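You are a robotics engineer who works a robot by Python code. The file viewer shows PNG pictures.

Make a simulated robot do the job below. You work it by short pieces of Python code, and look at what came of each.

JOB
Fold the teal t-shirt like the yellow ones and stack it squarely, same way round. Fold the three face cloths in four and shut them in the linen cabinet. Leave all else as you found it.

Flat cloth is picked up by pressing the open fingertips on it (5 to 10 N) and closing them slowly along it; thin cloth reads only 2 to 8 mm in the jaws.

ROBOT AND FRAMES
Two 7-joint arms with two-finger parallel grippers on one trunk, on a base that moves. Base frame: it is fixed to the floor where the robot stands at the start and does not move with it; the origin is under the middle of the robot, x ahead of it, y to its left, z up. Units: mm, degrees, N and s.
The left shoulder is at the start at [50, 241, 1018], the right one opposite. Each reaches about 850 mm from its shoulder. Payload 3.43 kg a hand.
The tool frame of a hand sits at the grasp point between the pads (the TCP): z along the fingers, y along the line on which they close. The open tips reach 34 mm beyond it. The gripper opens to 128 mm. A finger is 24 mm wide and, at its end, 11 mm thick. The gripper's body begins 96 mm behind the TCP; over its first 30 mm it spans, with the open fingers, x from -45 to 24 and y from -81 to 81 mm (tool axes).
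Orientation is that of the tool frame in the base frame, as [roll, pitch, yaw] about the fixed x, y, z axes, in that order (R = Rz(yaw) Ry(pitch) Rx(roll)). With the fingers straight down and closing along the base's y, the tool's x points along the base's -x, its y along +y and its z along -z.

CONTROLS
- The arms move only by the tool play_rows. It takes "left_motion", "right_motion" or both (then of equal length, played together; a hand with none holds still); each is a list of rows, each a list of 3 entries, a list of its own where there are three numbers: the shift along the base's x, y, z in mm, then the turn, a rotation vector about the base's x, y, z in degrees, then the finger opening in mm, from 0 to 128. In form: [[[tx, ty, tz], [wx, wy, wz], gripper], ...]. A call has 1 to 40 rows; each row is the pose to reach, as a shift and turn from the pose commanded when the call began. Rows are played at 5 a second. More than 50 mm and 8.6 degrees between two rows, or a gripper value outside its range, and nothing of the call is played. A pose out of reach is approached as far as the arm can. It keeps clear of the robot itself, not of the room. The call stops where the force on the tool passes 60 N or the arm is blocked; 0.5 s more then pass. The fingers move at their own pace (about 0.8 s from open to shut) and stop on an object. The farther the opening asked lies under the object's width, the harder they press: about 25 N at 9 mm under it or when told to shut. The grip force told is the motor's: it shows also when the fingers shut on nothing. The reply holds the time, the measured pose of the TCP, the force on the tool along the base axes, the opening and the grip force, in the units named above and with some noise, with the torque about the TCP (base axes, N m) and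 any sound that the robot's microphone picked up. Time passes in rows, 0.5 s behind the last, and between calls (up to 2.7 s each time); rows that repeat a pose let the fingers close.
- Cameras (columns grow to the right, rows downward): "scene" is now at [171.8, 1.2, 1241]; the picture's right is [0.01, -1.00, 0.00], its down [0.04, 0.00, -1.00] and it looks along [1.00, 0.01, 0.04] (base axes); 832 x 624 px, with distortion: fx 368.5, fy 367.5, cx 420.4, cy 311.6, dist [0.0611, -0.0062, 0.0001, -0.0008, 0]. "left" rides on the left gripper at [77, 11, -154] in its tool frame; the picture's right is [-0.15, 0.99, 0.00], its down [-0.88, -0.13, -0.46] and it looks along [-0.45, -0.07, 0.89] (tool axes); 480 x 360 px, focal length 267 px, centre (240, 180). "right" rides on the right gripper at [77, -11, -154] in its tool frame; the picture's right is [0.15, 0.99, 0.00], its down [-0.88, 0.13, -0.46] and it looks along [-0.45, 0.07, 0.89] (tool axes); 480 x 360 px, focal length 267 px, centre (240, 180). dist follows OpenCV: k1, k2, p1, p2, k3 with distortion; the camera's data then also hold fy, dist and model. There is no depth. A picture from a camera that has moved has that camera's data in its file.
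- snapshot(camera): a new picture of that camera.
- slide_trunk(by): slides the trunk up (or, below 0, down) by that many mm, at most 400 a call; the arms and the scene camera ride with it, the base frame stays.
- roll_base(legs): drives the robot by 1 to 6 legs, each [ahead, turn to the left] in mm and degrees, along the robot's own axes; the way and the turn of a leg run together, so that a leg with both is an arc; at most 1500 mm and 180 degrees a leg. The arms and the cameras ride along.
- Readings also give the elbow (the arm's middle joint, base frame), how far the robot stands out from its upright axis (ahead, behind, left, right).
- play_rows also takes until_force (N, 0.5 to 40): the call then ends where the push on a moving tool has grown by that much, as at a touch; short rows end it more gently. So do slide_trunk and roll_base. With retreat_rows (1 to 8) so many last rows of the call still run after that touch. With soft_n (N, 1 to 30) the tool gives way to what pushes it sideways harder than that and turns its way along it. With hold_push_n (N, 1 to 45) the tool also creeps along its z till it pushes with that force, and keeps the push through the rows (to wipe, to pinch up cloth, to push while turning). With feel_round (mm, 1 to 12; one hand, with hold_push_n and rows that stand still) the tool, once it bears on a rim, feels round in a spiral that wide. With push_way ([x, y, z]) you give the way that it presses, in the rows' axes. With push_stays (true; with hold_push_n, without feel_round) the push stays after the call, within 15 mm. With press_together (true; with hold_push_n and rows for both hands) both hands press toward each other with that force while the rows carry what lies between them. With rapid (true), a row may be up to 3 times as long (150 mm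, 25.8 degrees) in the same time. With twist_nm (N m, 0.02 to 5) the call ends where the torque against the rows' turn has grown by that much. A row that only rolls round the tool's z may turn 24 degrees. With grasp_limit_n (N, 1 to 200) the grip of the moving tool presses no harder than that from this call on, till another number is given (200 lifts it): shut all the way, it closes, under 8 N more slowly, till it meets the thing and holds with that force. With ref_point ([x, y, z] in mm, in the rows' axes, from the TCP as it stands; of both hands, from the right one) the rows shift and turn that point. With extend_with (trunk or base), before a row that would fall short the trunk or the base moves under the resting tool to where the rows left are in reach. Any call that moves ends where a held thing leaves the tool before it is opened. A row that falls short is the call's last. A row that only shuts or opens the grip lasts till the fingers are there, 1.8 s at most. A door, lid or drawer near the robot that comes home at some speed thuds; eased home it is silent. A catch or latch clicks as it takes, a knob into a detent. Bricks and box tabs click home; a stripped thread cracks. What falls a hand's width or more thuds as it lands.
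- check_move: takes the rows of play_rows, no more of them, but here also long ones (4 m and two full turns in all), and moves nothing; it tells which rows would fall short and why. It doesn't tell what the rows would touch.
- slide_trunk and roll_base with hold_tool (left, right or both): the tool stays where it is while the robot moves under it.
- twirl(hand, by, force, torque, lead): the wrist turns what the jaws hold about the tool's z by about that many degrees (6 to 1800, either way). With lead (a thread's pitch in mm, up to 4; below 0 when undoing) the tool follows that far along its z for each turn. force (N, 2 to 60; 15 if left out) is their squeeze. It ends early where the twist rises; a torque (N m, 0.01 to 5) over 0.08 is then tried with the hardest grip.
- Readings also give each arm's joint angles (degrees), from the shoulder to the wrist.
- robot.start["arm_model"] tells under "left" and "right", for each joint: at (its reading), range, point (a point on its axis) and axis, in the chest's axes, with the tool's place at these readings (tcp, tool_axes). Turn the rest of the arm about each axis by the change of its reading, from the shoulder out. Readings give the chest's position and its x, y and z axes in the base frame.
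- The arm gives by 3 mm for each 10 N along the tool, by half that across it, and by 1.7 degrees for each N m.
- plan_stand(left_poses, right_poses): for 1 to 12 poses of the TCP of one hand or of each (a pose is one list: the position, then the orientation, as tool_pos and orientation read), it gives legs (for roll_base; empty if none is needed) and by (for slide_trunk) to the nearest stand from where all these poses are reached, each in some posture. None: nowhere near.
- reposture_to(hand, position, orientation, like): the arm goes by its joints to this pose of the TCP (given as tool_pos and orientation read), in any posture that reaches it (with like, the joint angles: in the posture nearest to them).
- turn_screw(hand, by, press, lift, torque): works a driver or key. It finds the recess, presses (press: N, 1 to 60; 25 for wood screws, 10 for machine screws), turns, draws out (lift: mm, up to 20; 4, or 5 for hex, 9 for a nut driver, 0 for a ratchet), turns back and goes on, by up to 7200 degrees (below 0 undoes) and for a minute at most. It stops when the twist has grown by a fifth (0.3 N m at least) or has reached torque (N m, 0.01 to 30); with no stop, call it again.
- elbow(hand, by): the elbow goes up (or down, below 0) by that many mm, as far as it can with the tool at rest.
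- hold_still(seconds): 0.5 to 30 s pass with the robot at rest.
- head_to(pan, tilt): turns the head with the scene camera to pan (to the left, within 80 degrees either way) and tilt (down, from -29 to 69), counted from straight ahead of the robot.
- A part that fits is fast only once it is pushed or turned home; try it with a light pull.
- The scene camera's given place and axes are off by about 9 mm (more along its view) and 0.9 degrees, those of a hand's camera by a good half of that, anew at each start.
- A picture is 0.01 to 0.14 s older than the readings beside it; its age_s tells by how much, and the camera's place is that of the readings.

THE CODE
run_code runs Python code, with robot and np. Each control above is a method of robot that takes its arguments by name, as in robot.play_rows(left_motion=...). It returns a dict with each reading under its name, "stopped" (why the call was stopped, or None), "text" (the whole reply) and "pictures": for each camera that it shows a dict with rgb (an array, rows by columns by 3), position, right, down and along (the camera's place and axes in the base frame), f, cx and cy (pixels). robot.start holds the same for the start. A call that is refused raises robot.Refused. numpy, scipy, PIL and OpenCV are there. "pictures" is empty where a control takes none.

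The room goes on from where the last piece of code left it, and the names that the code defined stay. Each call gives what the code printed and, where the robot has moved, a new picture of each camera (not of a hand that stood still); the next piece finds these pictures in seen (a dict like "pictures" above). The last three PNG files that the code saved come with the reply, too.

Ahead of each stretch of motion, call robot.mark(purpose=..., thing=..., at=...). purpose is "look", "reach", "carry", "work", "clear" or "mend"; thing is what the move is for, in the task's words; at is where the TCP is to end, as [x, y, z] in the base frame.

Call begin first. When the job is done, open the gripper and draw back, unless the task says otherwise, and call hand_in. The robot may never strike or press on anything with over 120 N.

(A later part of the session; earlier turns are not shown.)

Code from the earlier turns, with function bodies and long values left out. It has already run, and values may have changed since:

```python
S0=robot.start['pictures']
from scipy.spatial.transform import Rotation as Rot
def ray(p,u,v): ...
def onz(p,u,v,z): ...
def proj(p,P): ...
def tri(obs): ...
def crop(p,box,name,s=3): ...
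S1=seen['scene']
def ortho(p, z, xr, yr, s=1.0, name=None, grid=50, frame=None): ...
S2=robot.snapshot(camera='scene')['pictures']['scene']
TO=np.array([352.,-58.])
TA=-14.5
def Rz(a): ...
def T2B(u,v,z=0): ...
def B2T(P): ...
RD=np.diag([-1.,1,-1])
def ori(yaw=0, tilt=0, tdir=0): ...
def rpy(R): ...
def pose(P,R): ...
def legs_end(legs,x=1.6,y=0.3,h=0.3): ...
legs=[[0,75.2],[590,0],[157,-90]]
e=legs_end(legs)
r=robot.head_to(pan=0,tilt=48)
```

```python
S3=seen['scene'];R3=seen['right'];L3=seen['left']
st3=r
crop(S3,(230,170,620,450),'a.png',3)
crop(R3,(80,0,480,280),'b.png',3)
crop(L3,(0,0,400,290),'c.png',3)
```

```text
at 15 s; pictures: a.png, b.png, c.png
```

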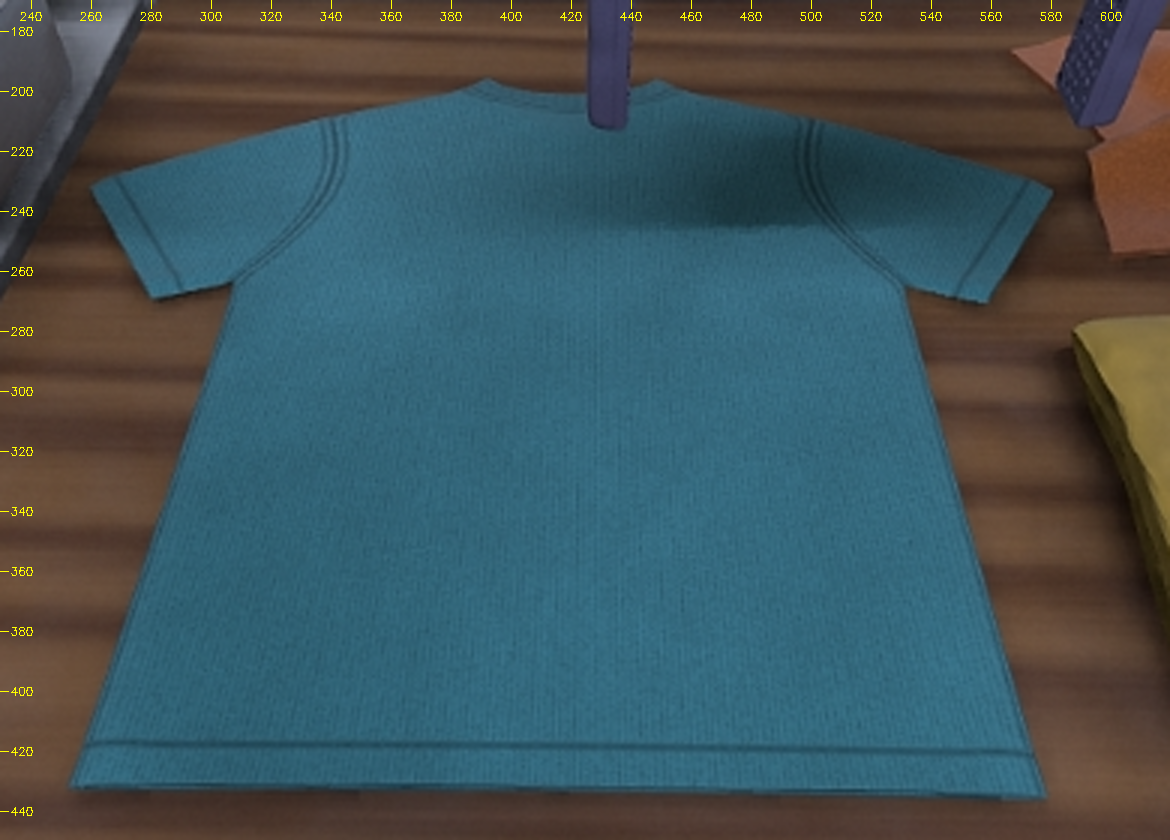

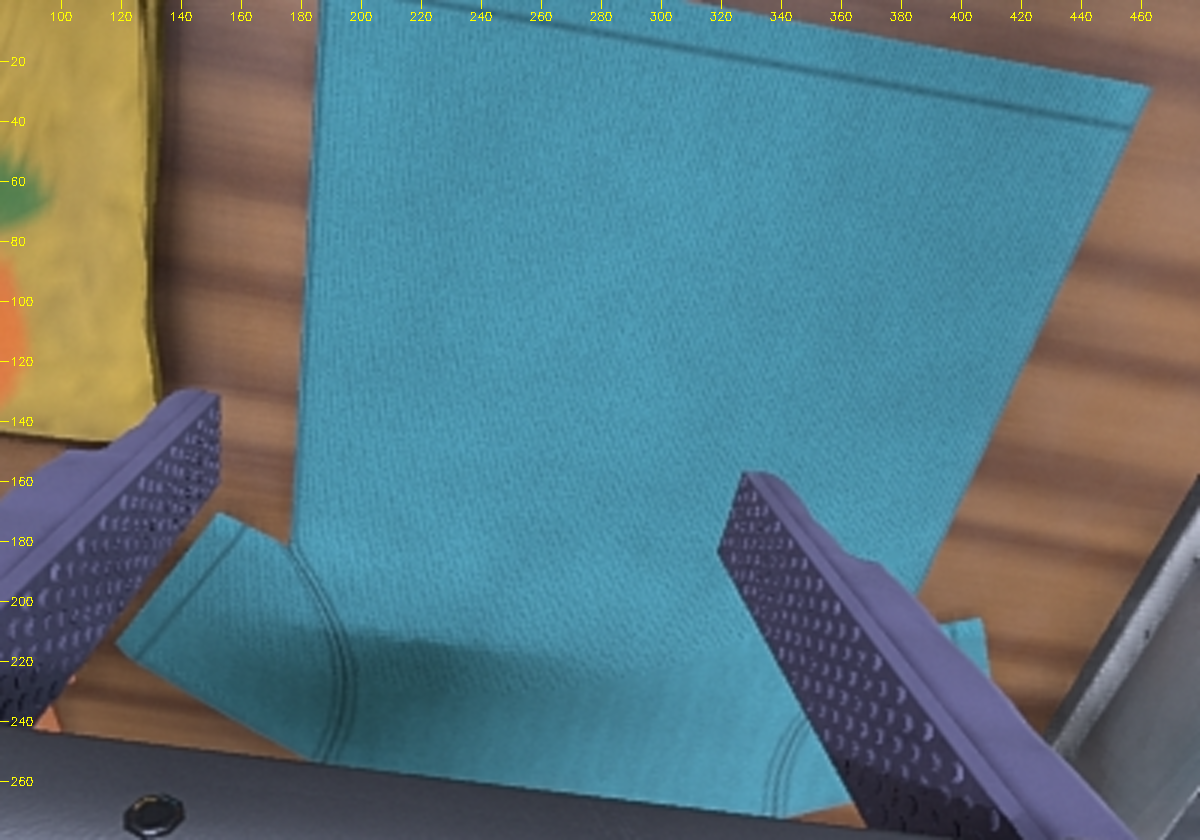

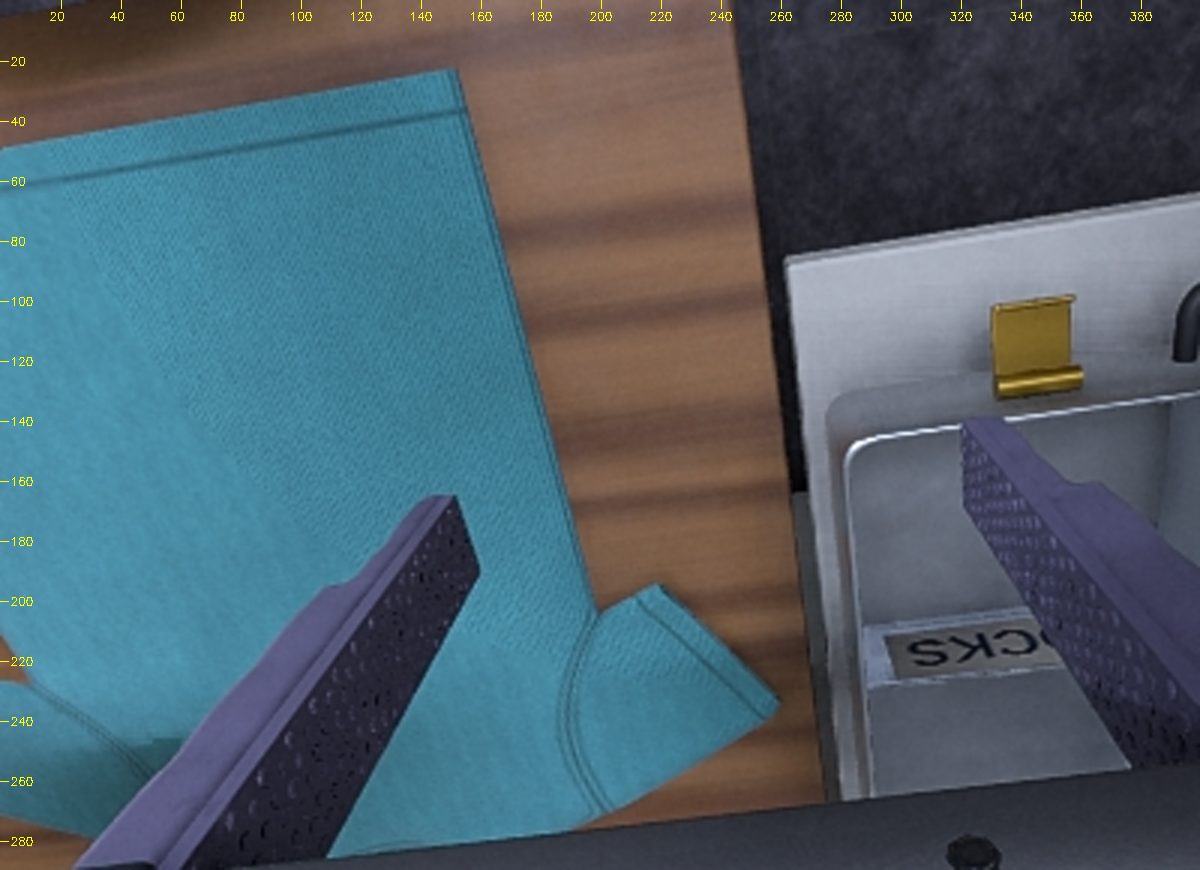

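```python
from scipy.optimize import least_squares
def cp(box,s): return lambda X,Y:(box[0]+X/s-.5,box[1]+Y/s-.5)
def Rof(o): return Rot.from_euler('xyz',o,degrees=True).as_matrix()
CAL={'scene':np.zeros(6),'left':np.zeros(6),'right':np.zeros(6)}
def fix(p,cam,c=None):
    c=CAL[cam] if c is None else c
    M=np.stack([p['right'],p['down'],p['along']],1); U,_,Vt=np.linalg.svd(M); M=U@Vt
    q=dict(p); q['position']=np.array(p['position'])+M@c[3:]
    M2=M@Rot.from_rotvec(np.radians(c[:3])).as_matrix()
    q['right'],q['down'],q['along']=M2.T
    return q
OBS=[] # (pic,cam,name or xyz,u,v,sigma)
def add(p,cam,f,d,sg=0.6):
    for k,v in d.items(): OBS.append((p,cam,k,*f(*v),sg))
add(S3,'scene',cp((230,170),3),dict(hemL=(70,788),hemR=(1047,797),apL=(233,284),apR=(905,287),clL=(153,299),clR=(988,303),ctL=(91,187),ctR=(1053,190),coL=(488,78),coR=(658,80)))
add(R3,'right',cp((80,0),3),dict(hemL=(1152,87),apR=(291,545),clR=(219,512),ctR=(117,645),clL=(981,617)))
add(L3,'left',cp((0,0),3),dict(hemL=(457,68),apL=(597,611),clL=(660,584),ctL=(781,704),apR=(30,681)))
add(S1,'scene',cp((20,100),3),dict(hemL=(260,332),hemR=(654,498),clL=(556,173),ctL=(598,119),coR=(992,154),ctR=(1136,272),clR=(994,310),apR=(960,290),apL=(607,181)),0.8)
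add(S2,'scene',cp((330,100),3),dict(hemL=(222,193),hemR=(437,423),coL=(788,143),ctR=(1011,365)),0.8)
add(S0['left'],'left',cp((150,100),4),dict(hemR=(831,222)))
idf=lambda a,b:(a,b)
add(S1,'scene',idf,dict(w1=(416,358),w3=(487,249)),1.2);add(S2,'scene',idf,dict(w1=(610,405)),1.2)
add(S0['right'],'right',idf,dict(w1=(375,112),w3=(293,249)),1.2);add(S0['left'],'left',idf,dict(w1=(125,121)),1.2)
add(S0['scene'],'scene',idf,dict(ctR=(277,584)),1.2)
FO=[]
def addf(p,cam,st,hand,f,d,sg=0.8):
    for (sx,sy),v in d.items(): FO.append((p,cam,np.array(st[hand+'_tool_pos']),Rof(st[hand+'_orientation']),st[hand+'_opening']/2,sx,sy,*f(*v),sg))
addf(R3,'right',st3,'right',cp((80,0),3),{(1,-1):(219,395),(-1,-1):(220,482),(1,1):(744,472),(-1,1):(718,551)})
addf(L3,'left',st3,'left',cp((0,0),3),{(1,-1):(456,495),(-1,-1):(481,570),(1,1):(962,423),(-1,1):(964,505)})
addf(S1,'scene',robot.start,'left',cp((140,140),5),{(1,1):(295,297),(-1,1):(365,244)},1.2)
addf(S1,'scene',robot.start,'right',cp((500,200),5),{(1,-1):(1108,371),(-1,-1):(1070,285),(1,1):(229,243)},1.2)
addf(S3,'scene',st3,'right',cp((230,170),3),{(1,1):(627,128),(1,-1):(1080,125)},1.2)
def bundle(zprior=None):
    names=sorted({o[2] for o in OBS})
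    X0=[]
    for n in names:
        o=[o for o in OBS if o[2]==n][0]; X0+=list(onz(o[0],o[3],o[4],795)[:2])
    def res(x,show=False):
        C={'scene':x[0:6],'left':x[6:12],'right':x[12:18]}; z=x[18]; hw=x[19]; ft=x[20]; P=x[21:].reshape(-1,2)
        R=[]
        for p,cam,n,u,v,sg in OBS:
            e=proj(fix(p,cam,C[cam]),[*P[names.index(n)],z])[0]-(u,v); R+=list(e/sg)
            if show and np.abs(e).max()>1.3: print(cam,n,e)
        for p,cam,t,Rt,ho,sx,sy,u,v,sg in FO:
            e=proj(fix(p,cam,C[cam]),t+Rt@[sx*hw,sy*ho,ft])[0]-(u,v); R+=list(e/sg)
            if show: print('f',cam,sx,sy,e)
        R+=list(C['scene']/[.7,.7,.7,6,6,8])+list(C['left']/[.4,.4,.4,3,3,4])+list(C['right']/[.4,.4,.4,3,3,4])+[(hw-11)/2,(ft-34)/1]
        if zprior: R.append((z-zprior)/0.7)
        return np.array(R)
    s=least_squares(res,np.r_[np.zeros(18),795,11,34,X0],loss='soft_l1')
    res(s.x,True); x=s.x
    CAL['scene'],CAL['left'],CAL['right']=x[0:6],x[6:12],x[12:18]
    print(CAL,x[18:21]); 
    return {n:np.r_[x[21:].reshape(-1,2)[i],x[18]] for i,n in enumerate(names)}
PT=bundle()
for n,P in PT.items(): print(n,P,B2T(P))
```

```text
right w1 [-1.738 -0.708]
left w1 [ 1.61  -0.569]
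f right 1 -1 [0.462 0.455]
f right -1 -1 [0.181 0.182]
f right 1 1 [-0.181 -0.439]
f right -1 1 [ 0.103 -0.265]
f left 1 -1 [ 0.129 -0.367]
f left -1 -1 [ 0.012 -0.095]
f left 1 1 [-0.037  0.105]
f left -1 1 [-0.366  0.207]
f scene 1 1 [-0.309  0.153]
f scene -1 1 [0.402 0.341]
f scene 1 -1 [-0.158 -1.075]
f scene -1 -1 [-0.06  -1.038]
f scene 1 1 [1.111 0.051]
f scene 1 1 [-0.118 -0.235]
f scene 1 -1 [-1.996 -0.118]
{'scene': array([-0.825, -0.48 , -0.179, -6.881,  9.099, -6.997]), 'left': array([ 0.116,  0.058, -0.014,  2.738, -5.803, -2.523]), 'right': array([ 0.2  , -0.502, -0.15 ,  1.322,  0.896,  4.833])} [779.918  11.182  33.767]
apL [847.659 698.197 779.918] [290.534 856.213 779.918]
apR [769.28  373.374 779.918] [295.981 522.113 779.918]
clL [844.563 737.24  779.918] [277.761 893.237 779.918]
clR [748.32  339.659 779.918] [284.131 484.223 779.918]
coL [1003.126  542.009  779.918] [480.156 743.926 779.918]
coR [979.212 440.326 779.918] [482.463 639.494 779.918]
ctL [944.585 770.185 779.918] [366.349 950.177 779.918]
ctR [823.071 264.838 779.918] [375.234 430.501 779.918]
hemL [595.399 758.353 779.918] [ 31.248 851.292 779.918]
hemR [516.823 434.651 779.918] [ 36.223 518.227 779.918]
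w1 [415.051 110.322 779.918] [ 18.898 178.747 779.918]
w3 [669.305  57.834 779.918] [278.196 191.591 779.918]
at 15 s; pictures: none, as the robot has not moved
```

```python
S0s,S1c,S2c,S3c=[fix(p,'scene') for p in (S0['scene'],S1,S2,S3)]
R3c=fix(R3,'right');L3c=fix(L3,'left');R0c=fix(S0['right'],'right');L0c=fix(S0['left'],'left')
ZT=778
a=onz(S3c,115,483,ZT); b=onz(R0c,258,41,ZT); print(a,b,onz(S1c,556,443,ZT),onz(S3c,281,168,ZT),onz(S3c,780,165,ZT))
TA=np.degrees(np.arctan2(-(a-b)[0],(a-b)[1])); TO=b[:2].copy(); print(TA,TO,np.linalg.norm(a-b))
for n,P in PT.items(): print(n,B2T(P))
def top(p,z,ur,vr,s=1.5,name='a.png',grid=50): return ortho(p,z,ur,vr,s,name,grid,frame=(TO,TA))
top(S3c,780,(-50,650),(-50,1000),1.3,'a.png')
crop(S3,(560,250,832,480),'b.png',4)
crop(R3,(0,0,160,160),'c.png',5)
```

```text
[576.591 877.03  778.   ] [353.46  -60.637 778.   ] [350.12  -61.727 778.   ] [1153.318  739.491  778.   ] [ 924.055 -191.966  778.   ]
-13.385418114490802 [353.46  -60.637] 963.8502908199757
apL [305.104 852.627 779.918]
apR [304.051 518.484 779.918]
clL [293.054 889.893 779.918]
clR [291.465 480.832 779.918]
coL [492.505 736.673 779.918]
coR [492.781 632.216 779.918]
ctL [382.732 945.098 779.918]
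ctR [381.507 425.348 779.918]
hemL [ 45.771 852.751 779.918]
hemR [ 44.266 519.652 779.918]
w1 [ 20.341 180.573 779.918]
w3 [279.84  188.371 779.918]
at 15 s; pictures: a.png, b.png, c.png
```

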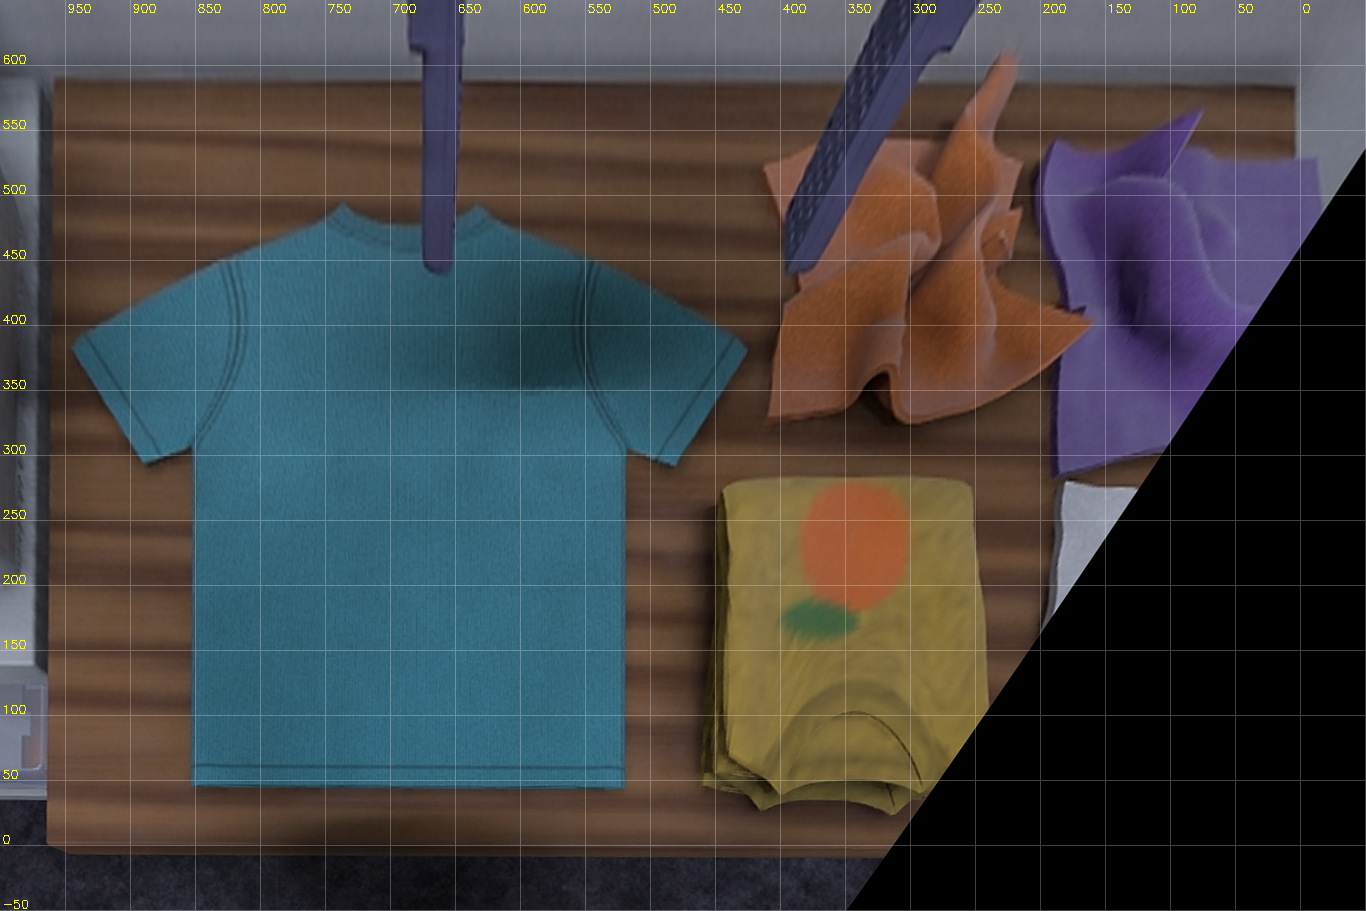

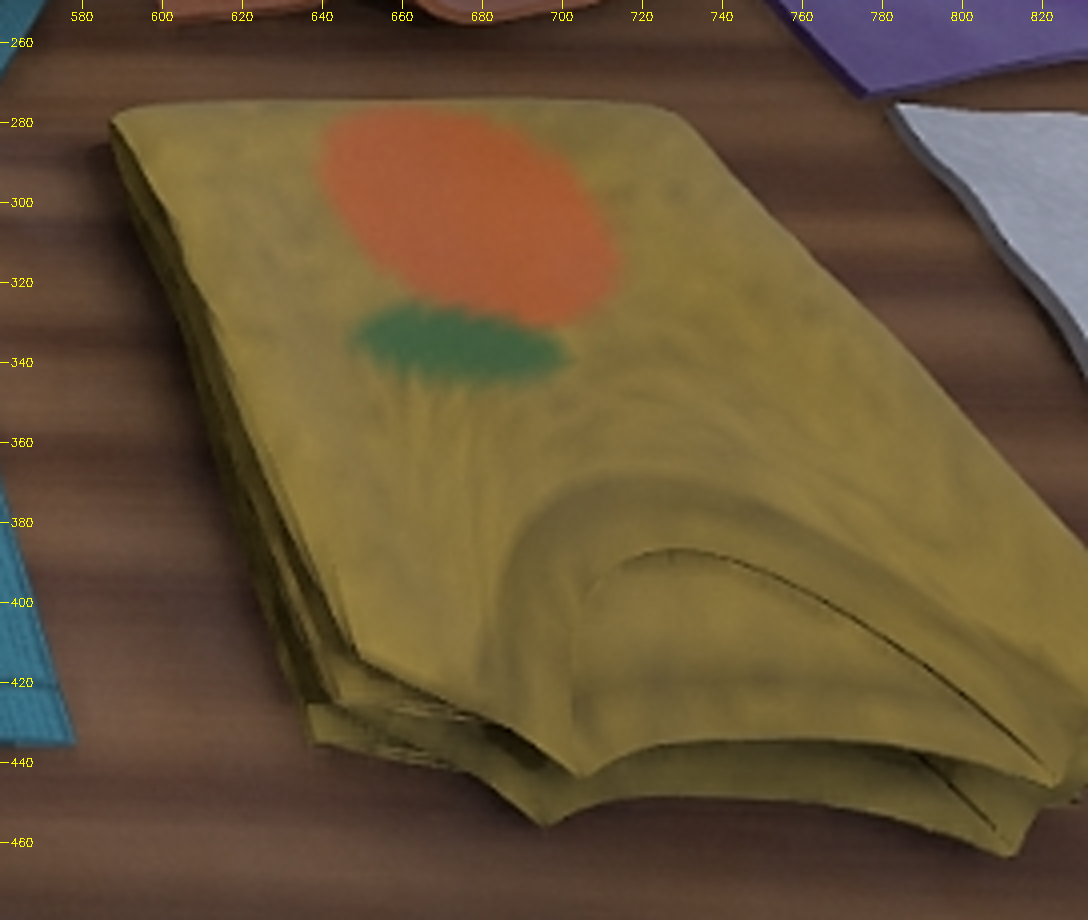

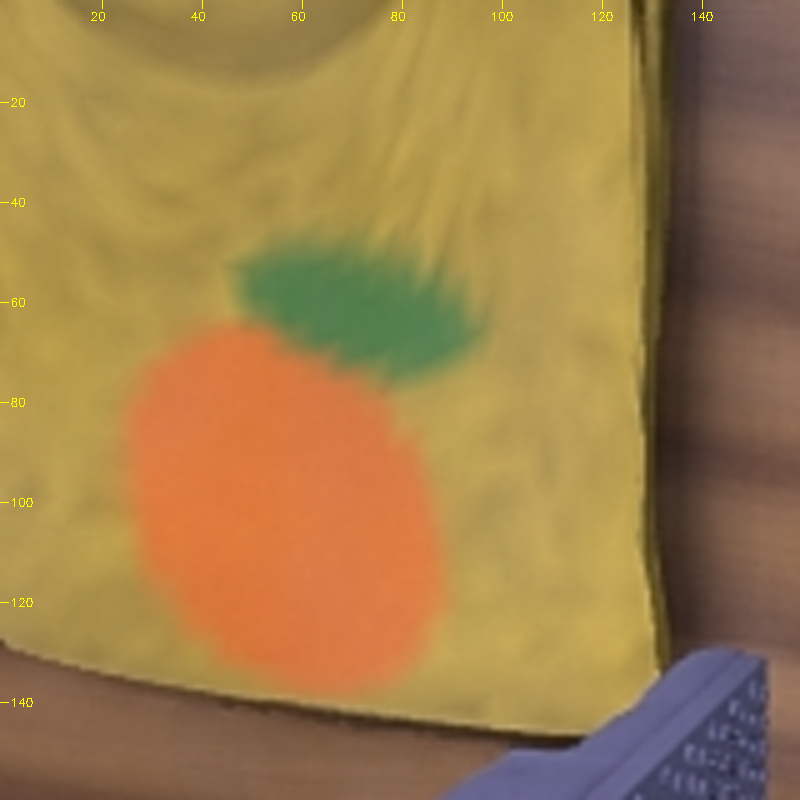

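```python
f3=cp((560,250),4); fr=cp((0,0),5); fl=cp((150,100),4); f1=cp((20,100),3); f2=cp((330,100),3)
def tt(name,obs):
    X,e=tri(obs); print(name,B2T(X).round(1),e); return B2T(X)
tt('leaf',[(S3c,*f3(461,343)),(R3c,*fr(358,315)),(L0c,*fl(480,478)),(S1c,*f1(948,414)),(S2c,*f2(741,446))])
tt('collar L',[(S3c,*f3(583,777)),(L0c,*fl(595,187)),(S1c,*f1(759,541)),(S2c,*f2(517,486))])
tt('collar R',[(S3c,*f3(1057,785)),(L0c,*fl(302,168)),(S1c,*f1(927,603)),(S2c,*f2(636,613))])
tt('low collar L',[(S3c,*f3(545,826)),(L0c,*fl(582,156)),(S1c,*f1(761,571)),(S2c,*f2(502,521))])
tt('low collar R',[(S3c,*f3(1012,857)),(L0c,*fl(303,127)),(S1c,*f1(922,648)),(S2c,*f2(613,653))])
tt('shoulder L',[(S3c,*f3(358,657)),(S1c,*f1(728,470)),(S2c,*f2(515,424))])
tt('shoulder R',[(L0c,*fl(186,238)),(S1c,*f1(1027,587)),(S2c,*f2(752,641))])
tt('far R',[(S3c,*f3(678,115)),(L0c,*fl(208,648)),(S1c,*f1(1203,381)),(S2c,*f2(1054,512))])
tt('far L',[(S3c,*f3(110,122)),(S2c,*f2(790,339))])
top(L0c,815,(-20,320),(220,500),2.5,'a.png')
top(S3c,815,(-20,320),(220,500),2.5,'b.png')
# cabinet: rays onto planes u=const
def onu(p,px,py,u):
    o,w=ray(p,px,py); o=B2T(o); w=Rz(-TA)@w; return o+w*(u-o[0])/w[0]
fc=cp((230,190),4)
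print('back top right',onu(S0s,*fc(1076,238),588))
for u in (330,350,370,390):
    print(u,[onu(S0s,*fc(*q),u).round(0) for q in ((108,161),(1037,102),(1037,799),(98,755))])
```

```text
leaf [147.1 397.8 813.6] [1.1, 1.1, 0.5, 0.8, 1.2]
collar L [ 28.  420.7 807.7] [0.5, 0.8, 2.3, 1.8]
collar R [ 28.9 321.7 808.7] [0.3, 0.8, 1.7, 2.5]
low collar L [ 23.3 420.4 789. ] [0.3, 1.0, 0.3, 0.7]
low collar R [ 20.5 320.9 787.7] [0.2, 1.5, 0.3, 1.7]
shoulder L [ 52.9 462.  814.1] [0.4, 1.1, 0.7]
shoulder R [ 55.7 283.9 814.5] [0.5, 0.7, 1.0]
far R [238.7 294.3 815.4] [0.8, 2.2, 0.6, 1.4]
far L [237.7 466.4 813.6] [0.2, 0.2]
back top right [ 588.      59.151 1381.298]
330 [array([ 330.,  442., 1381.]), array([ 330.,   61., 1381.]), array([ 330.,   61., 1135.]), array([ 330.,  443., 1135.])]
350 [array([ 350.,  458., 1387.]), array([ 350.,   62., 1387.]), array([ 350.,   63., 1131.]), array([ 350.,  459., 1131.])]
370 [array([ 370.,  474., 1392.]), array([ 370.,   64., 1393.]), array([ 370.,   64., 1127.]), array([ 370.,  475., 1128.])]
390 [array([ 390.,  489., 1398.]), array([ 390.,   65., 1398.]), array([ 390.,   65., 1124.]), array([ 390.,  491., 1124.])]
at 15 s; pictures: a.png, b.png
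```

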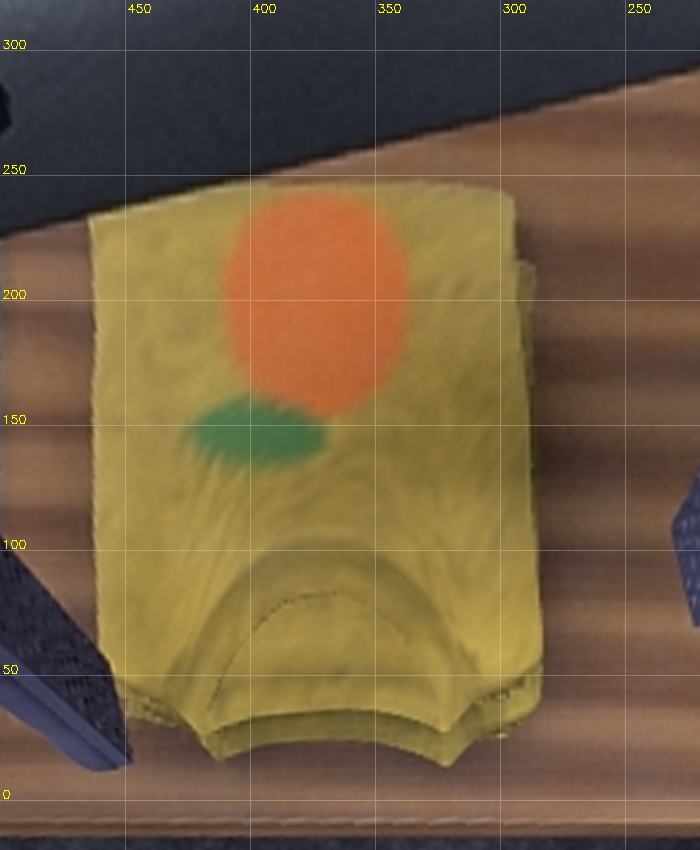

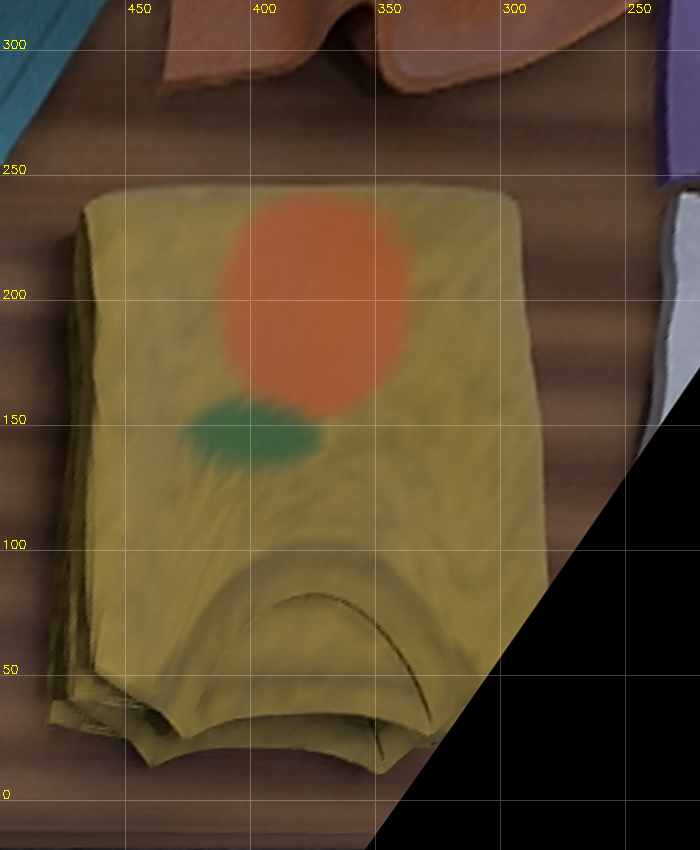

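```python
from scipy.spatial.transform import Slerp
from scipy.interpolate import PchipInterpolator
ST={'r':st3}
def upd(r):
    if 'left_tool_pos' in r: ST['r']=r
    return r
def cur(h):
    r=ST['r']; return np.array(r[h+'_tool_pos'],float),Rof(r[h+'_orientation']),float(r[h+'_opening'])
GO={'left':128.,'right':128.}
def tipT(h):
    P,R,g=cur(h); return B2T(P+R@[0,0,34])
def RT(axis,deg):
    a={'u':[1,0,0],'v':[0,1,0],'z':[0,0,1]}.get(axis,axis) if isinstance(axis,str) else axis
    a=Rz(TA)@np.array(a,float); return Rot.from_rotvec(a/np.linalg.norm(a)*np.radians(deg)).as_matrix()
def O(yaw=0,tilt=0,lean=0):
    # yaw about z, then fingers tilted away from the robot by tilt, then wrist leaned toward +v by lean
    return RT('u',-lean)@RT('v',-tilt)@Rz(TA+yaw)@RD
def K(u,v,z,R,g): return (T2B(u,v,z)-R@[0,0,34],R,float(g))   # key by fingertip centre in table frame
def here(h,g=None):
    P,R,_=cur(h); return (P,R,GO[h] if g is None else g)
def sample(keys,ns):
    # keys incl. start; ns rows per segment; smooth through keys (on the fingertip point)
    t=np.r_[0,np.cumsum(ns)]; tt_=np.arange(1,t[-1]+1)
    tips=np.array([k[0]+k[1]@[0,0,34] for k in keys])
    P=PchipInterpolator(t,tips)(tt_); Rs=Slerp(t,Rot.from_matrix([k[1] for k in keys]))(tt_).as_matrix()
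    g=np.interp(tt_,t,[k[2] for k in keys])
    return [(P[i]-Rs[i]@[0,0,34],Rs[i],g[i]) for i in range(len(tt_))]
def rows(h,poses):
    P0,R0,_=cur(h)
    return [[[round(float(x),2) for x in P-P0],[round(float(x),3) for x in Rot.from_matrix(R@R0.T).as_rotvec(degrees=True)],round(float(g),1)] for P,R,g in poses]
def steps(h,poses):
    q=[here(h)]+poses
    return max(np.linalg.norm(a[0]-b[0]) for a,b in zip(q,q[1:])),max(np.degrees(Rot.from_matrix(a[1]@b[1].T).magnitude()) for a,b in zip(q,q[1:]))
def show(r=None):
    r=r or ST['r']
    print('t',r['clock'],'stopped',r['stopped'],'base',B2T(r['robot x, y, heading'][:2])[:2].round(0),round(r['robot x, y, heading'][2]-TA,1),'chest z',r['chest position'][2])
    for h in ('left','right'):
        R=Rz(-TA)@Rof(r[h+'_orientation'])
        print(h,'tip',tipT(h).round(1),'z',R[:,2].round(2),'y',R[:,1].round(2),'open',r[h+'_opening'],'grip',r[h+'_grasp_force'],'F',(Rz(-TA)@r[h+'_force']).round(1),'elb',B2T(r[h+'_elbow']).round(0),'q',r[h+'_joint angles'])
    ex=[l for l in r['text'].split('\n') if not any(l.startswith(k) for k in ('clock','left_','right_','trunk travel','robot x','stands out','chest ','head pan'))]
    if ex: print('\n'.join(ex))
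def play(L=None,R=None,quiet=False,**kw):
    a={}
    if L: a['left_motion']=rows('left',L)
    if R: a['right_motion']=rows('right',R)
    r=upd(robot.play_rows(**a,**kw))
    if L: GO['left']=L[-1][2]
    if R: GO['right']=R[-1][2]
    if not quiet or r['stopped']: show(r)
    return r
def check(L=None,R=None):
    a={}
    if L: a['left_motion']=rows('left',L)
    if R: a['right_motion']=rows('right',R)
    r=robot.check_move(**a); print(r['text']); return r
def mark(purpose,thing,k): robot.mark(purpose=purpose,thing=thing,at=[round(float(x),1) for x in k[0]])
def snap(c): return fix(robot.snapshot(camera=c)['pictures'][c],c)
# box next to the table
tt('box rim corner',[(S3c,162,279),(L3c,283,148)])
KL=[K(59,542,795,O(),32),K(59,556,780,O(),32),K(59,590,815,O(0,0,25),32),K(59,632,800,O(0,0,50),32),K(59,700,860,O(0,0,40),32)]
KR=[K(378,460,800,O(0,25),36),K(378,477,785,O(0,25),36),K(378,590,870,O(0,30,5),36),K(378,710,800,O(0,35,15),36),K(360,730,860,O(0,35,10),36)]
check(KL,KR)
```

```text
box rim corner [208.1 989.6 839. ] [1.6, 1.6]
left hand would fall short: row 1, 2, 3, 4 (row 1: joint 1, 2 at its end (1 is at the shoulder); short by 267.0 mm and 0.0 degrees; another posture of the arm reaches the last pose; with extend_with the robot looks for a place from which the rows are in reach)
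at 15 s; pictures: scene
```

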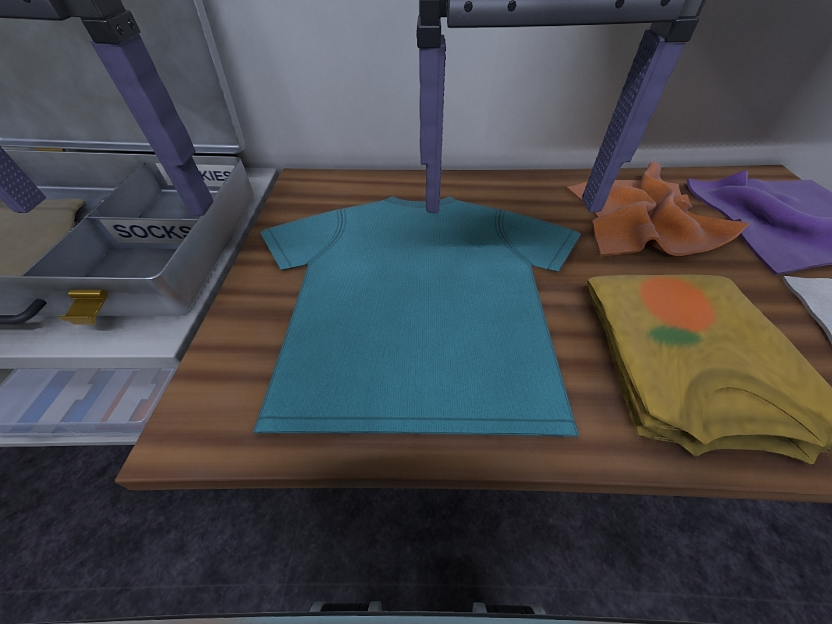

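```python
AM=robot.start['arm_model']
def fkc(h,q):
    m=AM[h]; Rm=np.eye(3); t=np.zeros(3); pts=[];axs=[]
    for i in range(7):
        p=np.array(m['point'][i]); a=np.array(m['axis'][i]); a=a/np.linalg.norm(a)
        pts.append(Rm@p+t); axs.append(Rm@a)
        th=np.radians(q[i]-m['at'][i]); Kx=np.array([[0,-a[2],a[1]],[a[2],0,-a[0]],[-a[1],a[0],0]])
        Ri=np.eye(3)+np.sin(th)*Kx+(1-np.cos(th))*Kx@Kx
        t=t+Rm@(p-Ri@p); Rm=Rm@Ri
    return Rm@np.array(m['tcp'])+t,Rm@np.array(m['tool_axes']).T,np.array(pts),np.array(axs)
def chest(stand=None):
    if stand is None:
        r=ST['r']; return np.array(r['chest position'],float),np.array(r['chest axes'],float).T
    u,v,hd,z=stand; return T2B(u,v,z),Rz(TA+hd)
def fk(h,q,stand=None):
    c,C=chest(stand); P,R,pts,_=fkc(h,q); return c+C@P,C@R,pts@C.T+c
def ik(h,P,R,q0,stand=None,w=0.02,qref=None):
    c,C=chest(stand); Pc=C.T@(P-c); Rc=C.T@R; rg=np.array(AM[h]['range']); q0=np.clip(np.array(q0,float),rg[:,0]+1.01,rg[:,1]-1.01)
    qr=q0 if qref is None else np.array(qref,float)
    def f(q):
        p,r_,_,_=fkc(h,q); return np.r_[p-Pc,Rot.from_matrix(r_@Rc.T).as_rotvec(degrees=True)*4,w*(q-qr)]
    s=least_squares(f,q0,bounds=(rg[:,0]+1,rg[:,1]-1),max_nfev=60)
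    return s.x,np.linalg.norm(s.fun[:6])
for h in ('left','right'):
    P,R,pts=fk(h,ST['r'][h+'_joint angles']); print(P-cur(h)[0],B2T(pts[3]),B2T(ST['r'][h+'_elbow']))
rng=np.random.default_rng(0)
P,R,_=KL[0]; sols=[]
rg=np.array(AM['left']['range'])
for i in range(40):
    q,e=ik('left',P,R,rng.uniform(rg[:,0],rg[:,1]),w=0.005)
    if e<1: sols.append(q)
for q in sorted(sols,key=lambda q:q[0]): print(q.round(0),B2T(fk('left',q)[2][3]).round(0))
q=ST['r']['right_joint angles']
for k in KR:
    q,e=ik('right',k[0],k[1],q); print('R',q.round(0),round(e,1),B2T(fk('right',q)[2][3]).round(0))
```

```text
[-0.162  0.177 -0.028] [ -67.672 1124.232 1196.152] [ -67.626 1124.53  1196.   ]
[ 0.156 -0.093 -0.048] [  35.135  340.171 1188.628] [  34.793  339.926 1189.   ]
[  75.  -14.  -69.   90.   74. -114.   98.] [ 78. 818. 948.]
[  75.  -14.  -69.   90.   74. -114.   98.] [ 78. 818. 948.]
[  75.  -14.  -69.   90.   74. -114.   98.] [ 78. 818. 948.]
[  82.  -12.  -75.   90.   82. -107.  100.] [ 88. 829. 981.]
[  88.  -11.  -80.   90.   88. -100.  100.] [  92.  836. 1011.]
[ 95. -10. -85.  90.  95. -94. 100.] [  92.  840. 1044.]
[ 96. -10. -87.  90. -84.  92. -80.] [  91.  841. 1051.]
[102. -10. -92.  90. -78.  86. -81.] [  87.  841. 1080.]
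[104. -10. -93.  90. 103. -85.  99.] [  85.  841. 1088.]
[105. -10. -94.  90. 105. -83.  98.] [  83.  840. 1096.]
[111. -10. -99.  90. -69.  78. -84.] [  74.  837. 1122.]
[ 114.  -11. -102.   90.  -66.   75.  -85.] [  68.  834. 1135.]
[ 137.  -20. -121.   90.  146.  -56.   78.] [  -5.  792. 1219.]
R [ 109.   36. -114.   86.  -93.   62. -128.] 0.0 [  42.  264. 1097.]
R [ 108.   33. -115.   86.  -95.   61. -125.] 0.0 [  50.  275. 1092.]
R [ 115.   15. -111.   80.  -93.   71. -116.] 0.0 [  71.  367. 1139.]
R [ 106.  -12. -117.   60. -100.   74. -109.] 0.0 [  82.  513. 1090.]
R [ 112.  -10. -111.   64.  -96.   76. -108.] 0.0 [  74.  502. 1125.]
at 15 s; pictures: none, as the robot has not moved
```

```python
q0=np.array(ST['r']['left_joint angles'])
for tgt in (K(80,700,930,O(),32),K(80,800,950,O(),32)):
  for like in ([125,10,-105,90,120,-85,90],[125,10,-105,90,-60,85,-90]):
    q1,e=ik('left',tgt[0],tgt[1],like); print(q1.round(0),e)
    for s in np.linspace(0,1,9):
        P,R,pts=fk('left',q0+(q1-q0)*s); print('   ',B2T(P).round(0),(Rz(-TA)@R[:,2]).round(2),B2T(pts[3]).round(0))
```

```text
[128.  19. -97. 105. 126. -87.  83.] 0.0025596087519607845
    [167. 940. 999.] [-0. -0. -1.] [ -68. 1124. 1196.]
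    [ 145. 1039. 1018.] [ 0.11 -0.13 -0.99] [-151. 1176. 1172.]
    [ 124. 1081.  997.] [ 0.19 -0.33 -0.92] [-198. 1210. 1107.]
    [ 129. 1059.  966.] [ 0.21 -0.56 -0.8 ] [-193. 1222. 1031.]
    [149. 981. 956.] [ 0.12 -0.72 -0.68] [-139. 1212.  978.]
    [155. 875. 972.] [-0.05 -0.76 -0.65] [ -60. 1181.  971.]
    [129. 774. 990.] [-0.19 -0.64 -0.74] [  11. 1131. 1018.]
    [ 92. 710. 985.] [-0.18 -0.37 -0.91] [  46. 1068. 1104.]
    [ 80. 700. 964.] [ 0.  0. -1.] [  27.  996. 1202.]
[128.  19. -97. 105. -54.  87. -97.] 0.002558275630561787
    [167. 940. 999.] [-0. -0. -1.] [ -68. 1124. 1196.]
    [ 256. 1084. 1059.] [ 0.58  0.06 -0.81] [-151. 1176. 1172.]
    [ 290. 1196. 1119.] [ 0.9   0.15 -0.41] [-198. 1210. 1107.]
    [ 314. 1210. 1164.] [1.   0.08 0.04] [-193. 1222. 1031.]
    [ 327. 1100. 1217.] [ 0.88 -0.22  0.43] [-139. 1212.  978.]
    [ 274.  896. 1261.] [ 0.46 -0.67  0.58] [ -60. 1181.  971.]
    [ 144.  698. 1219.] [-0.13 -0.97  0.22] [  11. 1131. 1018.]
    [  45.  622. 1070.] [-0.38 -0.74 -0.55] [  46. 1068. 1104.]
    [ 80. 700. 964.] [ 0.  0. -1.] [  27.  996. 1202.]
[131.  37. -98. 113. 127. -94.  75.] 0.005036167796830877
    [167. 940. 999.] [-0. -0. -1.] [ -68. 1124. 1196.]
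    [ 140. 1034. 1021.] [ 0.09 -0.08 -0.99] [-149. 1169. 1182.]
    [ 111. 1079. 1007.] [ 0.16 -0.25 -0.96] [-202. 1202. 1130.]
    [ 105. 1069.  979.] [ 0.18 -0.44 -0.88] [-210. 1220. 1064.]
    [ 116. 1013.  963.] [ 0.13 -0.6  -0.79] [-174. 1221. 1011.]
    [123. 933. 968.] [ 0.01 -0.65 -0.76] [-110. 1206.  996.]
    [112. 855. 982.] [-0.1  -0.56 -0.82] [ -45. 1176. 1028.]
    [ 91. 806. 986.] [-0.11 -0.33 -0.94] [  -7. 1135. 1098.]
    [ 80. 800. 984.] [-0.  0. -1.] [ -13. 1084. 1188.]
[ 131.   37.  -98.  113.  -53.   94. -105.] 0.005036259644052468
    [167. 940. 999.] [-0. -0. -1.] [ -68. 1124. 1196.]
    [ 257. 1071. 1066.] [ 0.59  0.08 -0.8 ] [-149. 1169. 1182.]
    [ 289. 1174. 1145.] [ 0.91  0.16 -0.37] [-202. 1202. 1130.]
    [ 296. 1187. 1206.] [0.99 0.06 0.09] [-210. 1220. 1064.]
    [ 286. 1091. 1255.] [ 0.85 -0.27  0.45] [-174. 1221. 1011.]
    [ 227.  916. 1271.] [ 0.45 -0.72  0.53] [-110. 1206.  996.]
    [ 120.  754. 1205.] [-0.07 -0.99  0.12] [ -46. 1176. 1028.]
    [  50.  708. 1065.] [-0.29 -0.74 -0.6 ] [  -7. 1135. 1098.]
    [ 80. 800. 984.] [-0.  0. -1.] [ -13. 1084. 1188.]
at 15 s; pictures: none, as the robot has not moved
```

```python
mark('reach','teal t-shirt, right sleeve',KR[0])
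pr=sample([here('right'),K(330,495,860,O(0,20),60),KR[0]],[5,3]); print(steps('right',pr))
play(R=pr)
mark('reach','teal t-shirt, right hem corner',KL[0])
tgt=K(80,700,930,O(),128)
r=upd(robot.reposture_to(hand='left',position=[float(x) for x in tgt[0]],orientation=rpy(tgt[1]),like=[120,15,-92,105,118,-92,86])); show(r)
check([K(59,542,795,O(),32)]+KL[1:],[here('right')]+KR[1:])
```

```text
(np.float64(49.56832568109879), np.float64(4.000001052339597))
t 17.2 stopped None base [-260.  671.] -0.0 chest z 1018.6
left tip [166.7 939.7 965.6] z [-0. -0. -1.] y [ 0.  1. -0.] open 127.9 grip 0.1 F [ 0.2  1.3 -0.4] elb [ -68. 1125. 1196.] q [-35.7, 133.8, 56.1, 96.8, 125.6, -95.2, 41.1]
right tip [377.8 460.4 799.8] z [ 0.42  0.   -0.91] y [-0.  1.  0.] open 36.3 grip 0.0 F [-0.5  1.   1.3] elb [  43.  263. 1093.] q [108.2, 36.0, -112.8, 85.3, -93.3, 62.9, -128.9]
right joints allow a turn about the tool's z of: [300.0, -40.0]
Traceback (most recent call last):
  File "code16", line 7, in <module>
    r=upd(robot.reposture_to(hand='left',position=[float(x) for x in tgt[0]],orientation=rpy(tgt[1]),like=[120,15,-92,105,118,-92,86])); show(r)
          ~~~~~~~~~~~~~~~~~~^^^^^^^^^^^^^^^^^^^^^^^^^^^^^^^^^^^^^^^^^^^^^^^^^^^^^^^^^^^^^^^^^^^^^^^^^^^^^^^^^^^^^^^^^^^^^^^^^^^^^^^^^^
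Refused: it found no way there; nothing moved
at 17 s; pictures: scene, right
```

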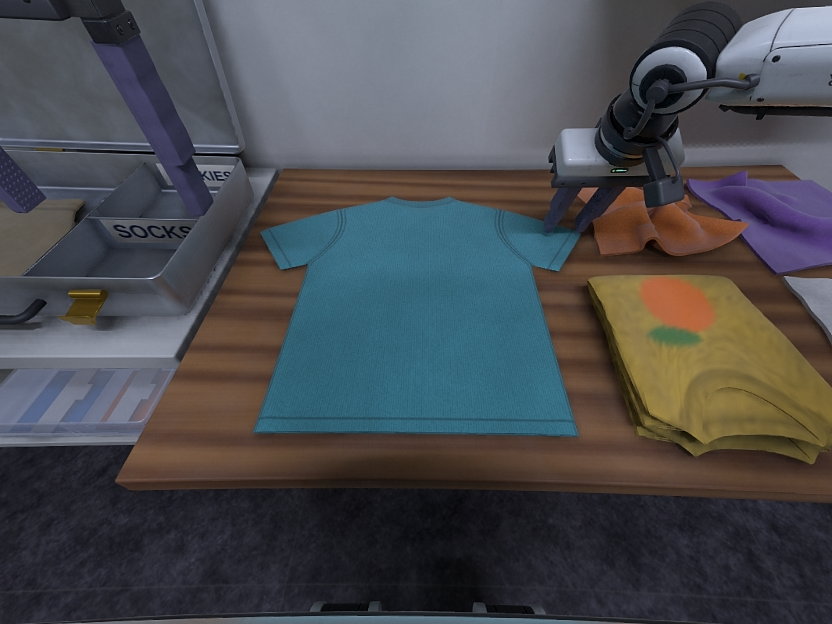

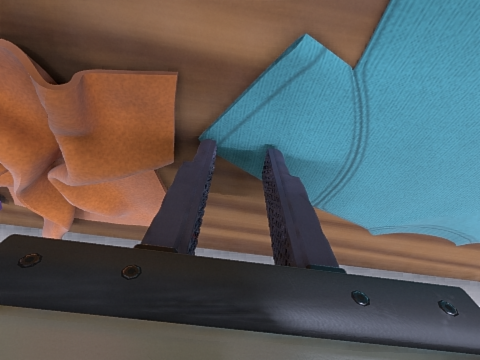

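```python
done=False
for tgt,like in ((K(120,780,930,O(),128),[120,30,-100,100,115,-90,80]),(K(150,850,950,O(),128),[125,40,-105,100,120,-90,70]),(K(167,900,950,O(),128),[135,45,-115,98,124,-92,55])):
    q1,e=ik('left',tgt[0],tgt[1],like); print(q1.round(0),e)
    zs=[fk('left',q0+(q1-q0)*s)[0][2] for s in np.linspace(0,1,21)]; print(min(zs))
    try:
        r=upd(robot.reposture_to(hand='left',position=[float(x) for x in tgt[0]],orientation=[float(x) for x in rpy(tgt[1])],like=[float(x) for x in q1])); show(r); done=True; break
    except robot.Refused as ex: print('refused',ex)
```

```text
[123.  32. -95. 106. 120. -94.  74.] 0.0011108913664281818
936.9812631804617
refused it found no way there; nothing moved
[ 129.   40. -102.  102.  121.  -97.   60.] 0.0014751991631958548
937.4467308040262
refused it found no way there; nothing moved
[ 136.   44. -114.   99.  123.  -95.   49.] 0.0007694276181111262
929.5548207377695
refused it found no way there; nothing moved
at 17 s; pictures: scene
```

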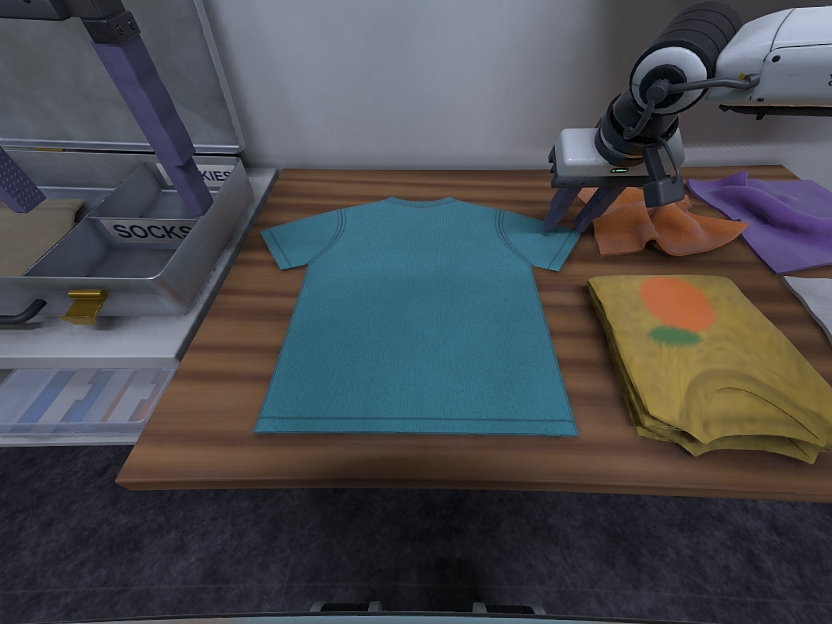

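```python
done=False
for tgt,like in ((K(70,600,900,O(),128),[115,0,-100,95,110,-85,90]),(K(70,600,900,O(),128),[115,0,-100,95,-70,85,-90]),(K(70,580,900,O(),128),None)):
    kw={}
    if like is not None:
        q1,e=ik('left',tgt[0],tgt[1],like); print(q1.round(0),e); kw['like']=[float(x) for x in q1]
    try:
        r=upd(robot.reposture_to(hand='left',position=[float(x) for x in tgt[0]],orientation=[float(x) for x in rpy(tgt[1])],**kw)); show(r); done=True; break
    except robot.Refused as ex: print('refused',ex)
```

```text
[119.   1. -91.  94. 119. -88.  92.] 0.0011499129301061096
refused it found no way there; nothing moved
[119.   1. -91.  94. -61.  88. -88.] 0.001151193081269048
refused it found no way there; nothing moved
refused it found no way there; nothing moved
at 17 s; pictures: scene
```

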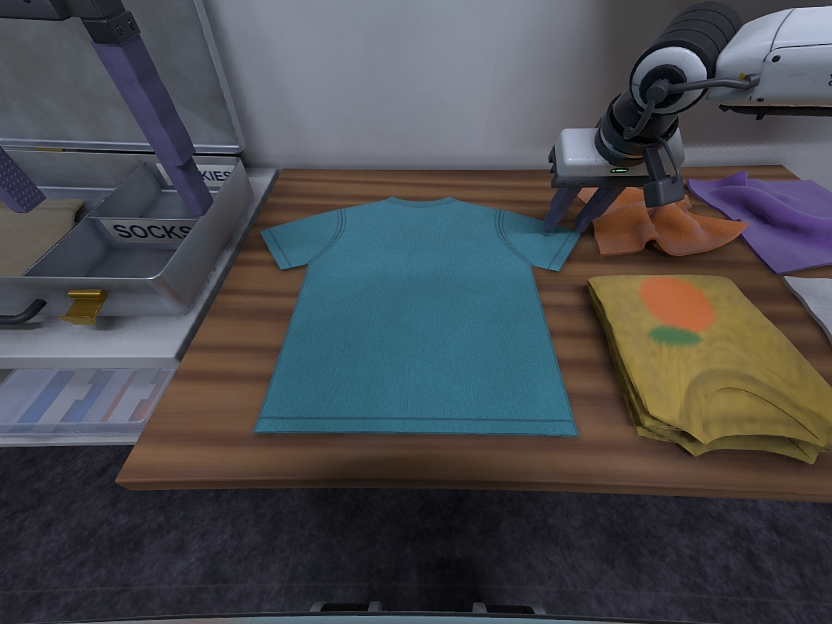

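```python
tgt=K(80,700,930,O(),128)
qe,e=ik('left',tgt[0],tgt[1],[125,10,-105,90,120,-85,90])
def goq(h,q):
    P,R,pts=fk(h,q)
    try:
        r=upd(robot.reposture_to(hand=h,position=[float(x) for x in P],orientation=[float(x) for x in rpy(R)],like=[float(x) for x in q])); show(r); return True
    except robot.Refused as ex:
        print('refused',np.round(q),ex); return False
for s in (0.8,0.7,0.6,0.5,0.4):
    if goq('left',q0+(qe-q0)*s):
        print('ok',s); goq('left',qe); break
```

```text
t 21.8 stopped None base [-260.  671.] -0.0 chest z 1018.2
left tip [107.1 723.7 964.8] z [-0.21 -0.55 -0.81] y [-0.14  0.84 -0.53] open 127.9 grip 0.1 F [ 0.7  2.3 -1.9] elb [  34. 1104. 1043.] q [93.8, 41.5, -63.8, 103.4, 125.3, -90.3, 75.6]
right tip [377.9 459.8 800. ] z [ 0.42  0.   -0.91] y [-0.  1.  0.] open 36.3 grip 0.1 F [0.2 0.4 0.3] elb [  42.  262. 1093.] q [108.4, 36.2, -112.9, 85.9, -93.9, 62.8, -128.3]
ok 0.8
t 23.4 stopped None base [-260.  671.] 0.1 chest z 1018.4
left tip [ 79.7 699.4 929. ] z [ 0.    0.01 -1.  ] y [-0.    1.    0.01] open 127.9 grip 0.0 F [ 0.8  1.1 -0.1] elb [  34.  996. 1193.] q [126.1, 19.2, -94.3, 105.3, 124.7, -89.2, 84.6]
right tip [377.9 459.8 800.3] z [ 0.42  0.   -0.91] y [-0.  1.  0.] open 36.3 grip 0.0 F [ 0.  -0.1  1. ] elb [  42.  262. 1093.] q [108.3, 36.2, -112.9, 85.9, -93.9, 62.8, -128.4]
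at 23 s; pictures: scene, left
```

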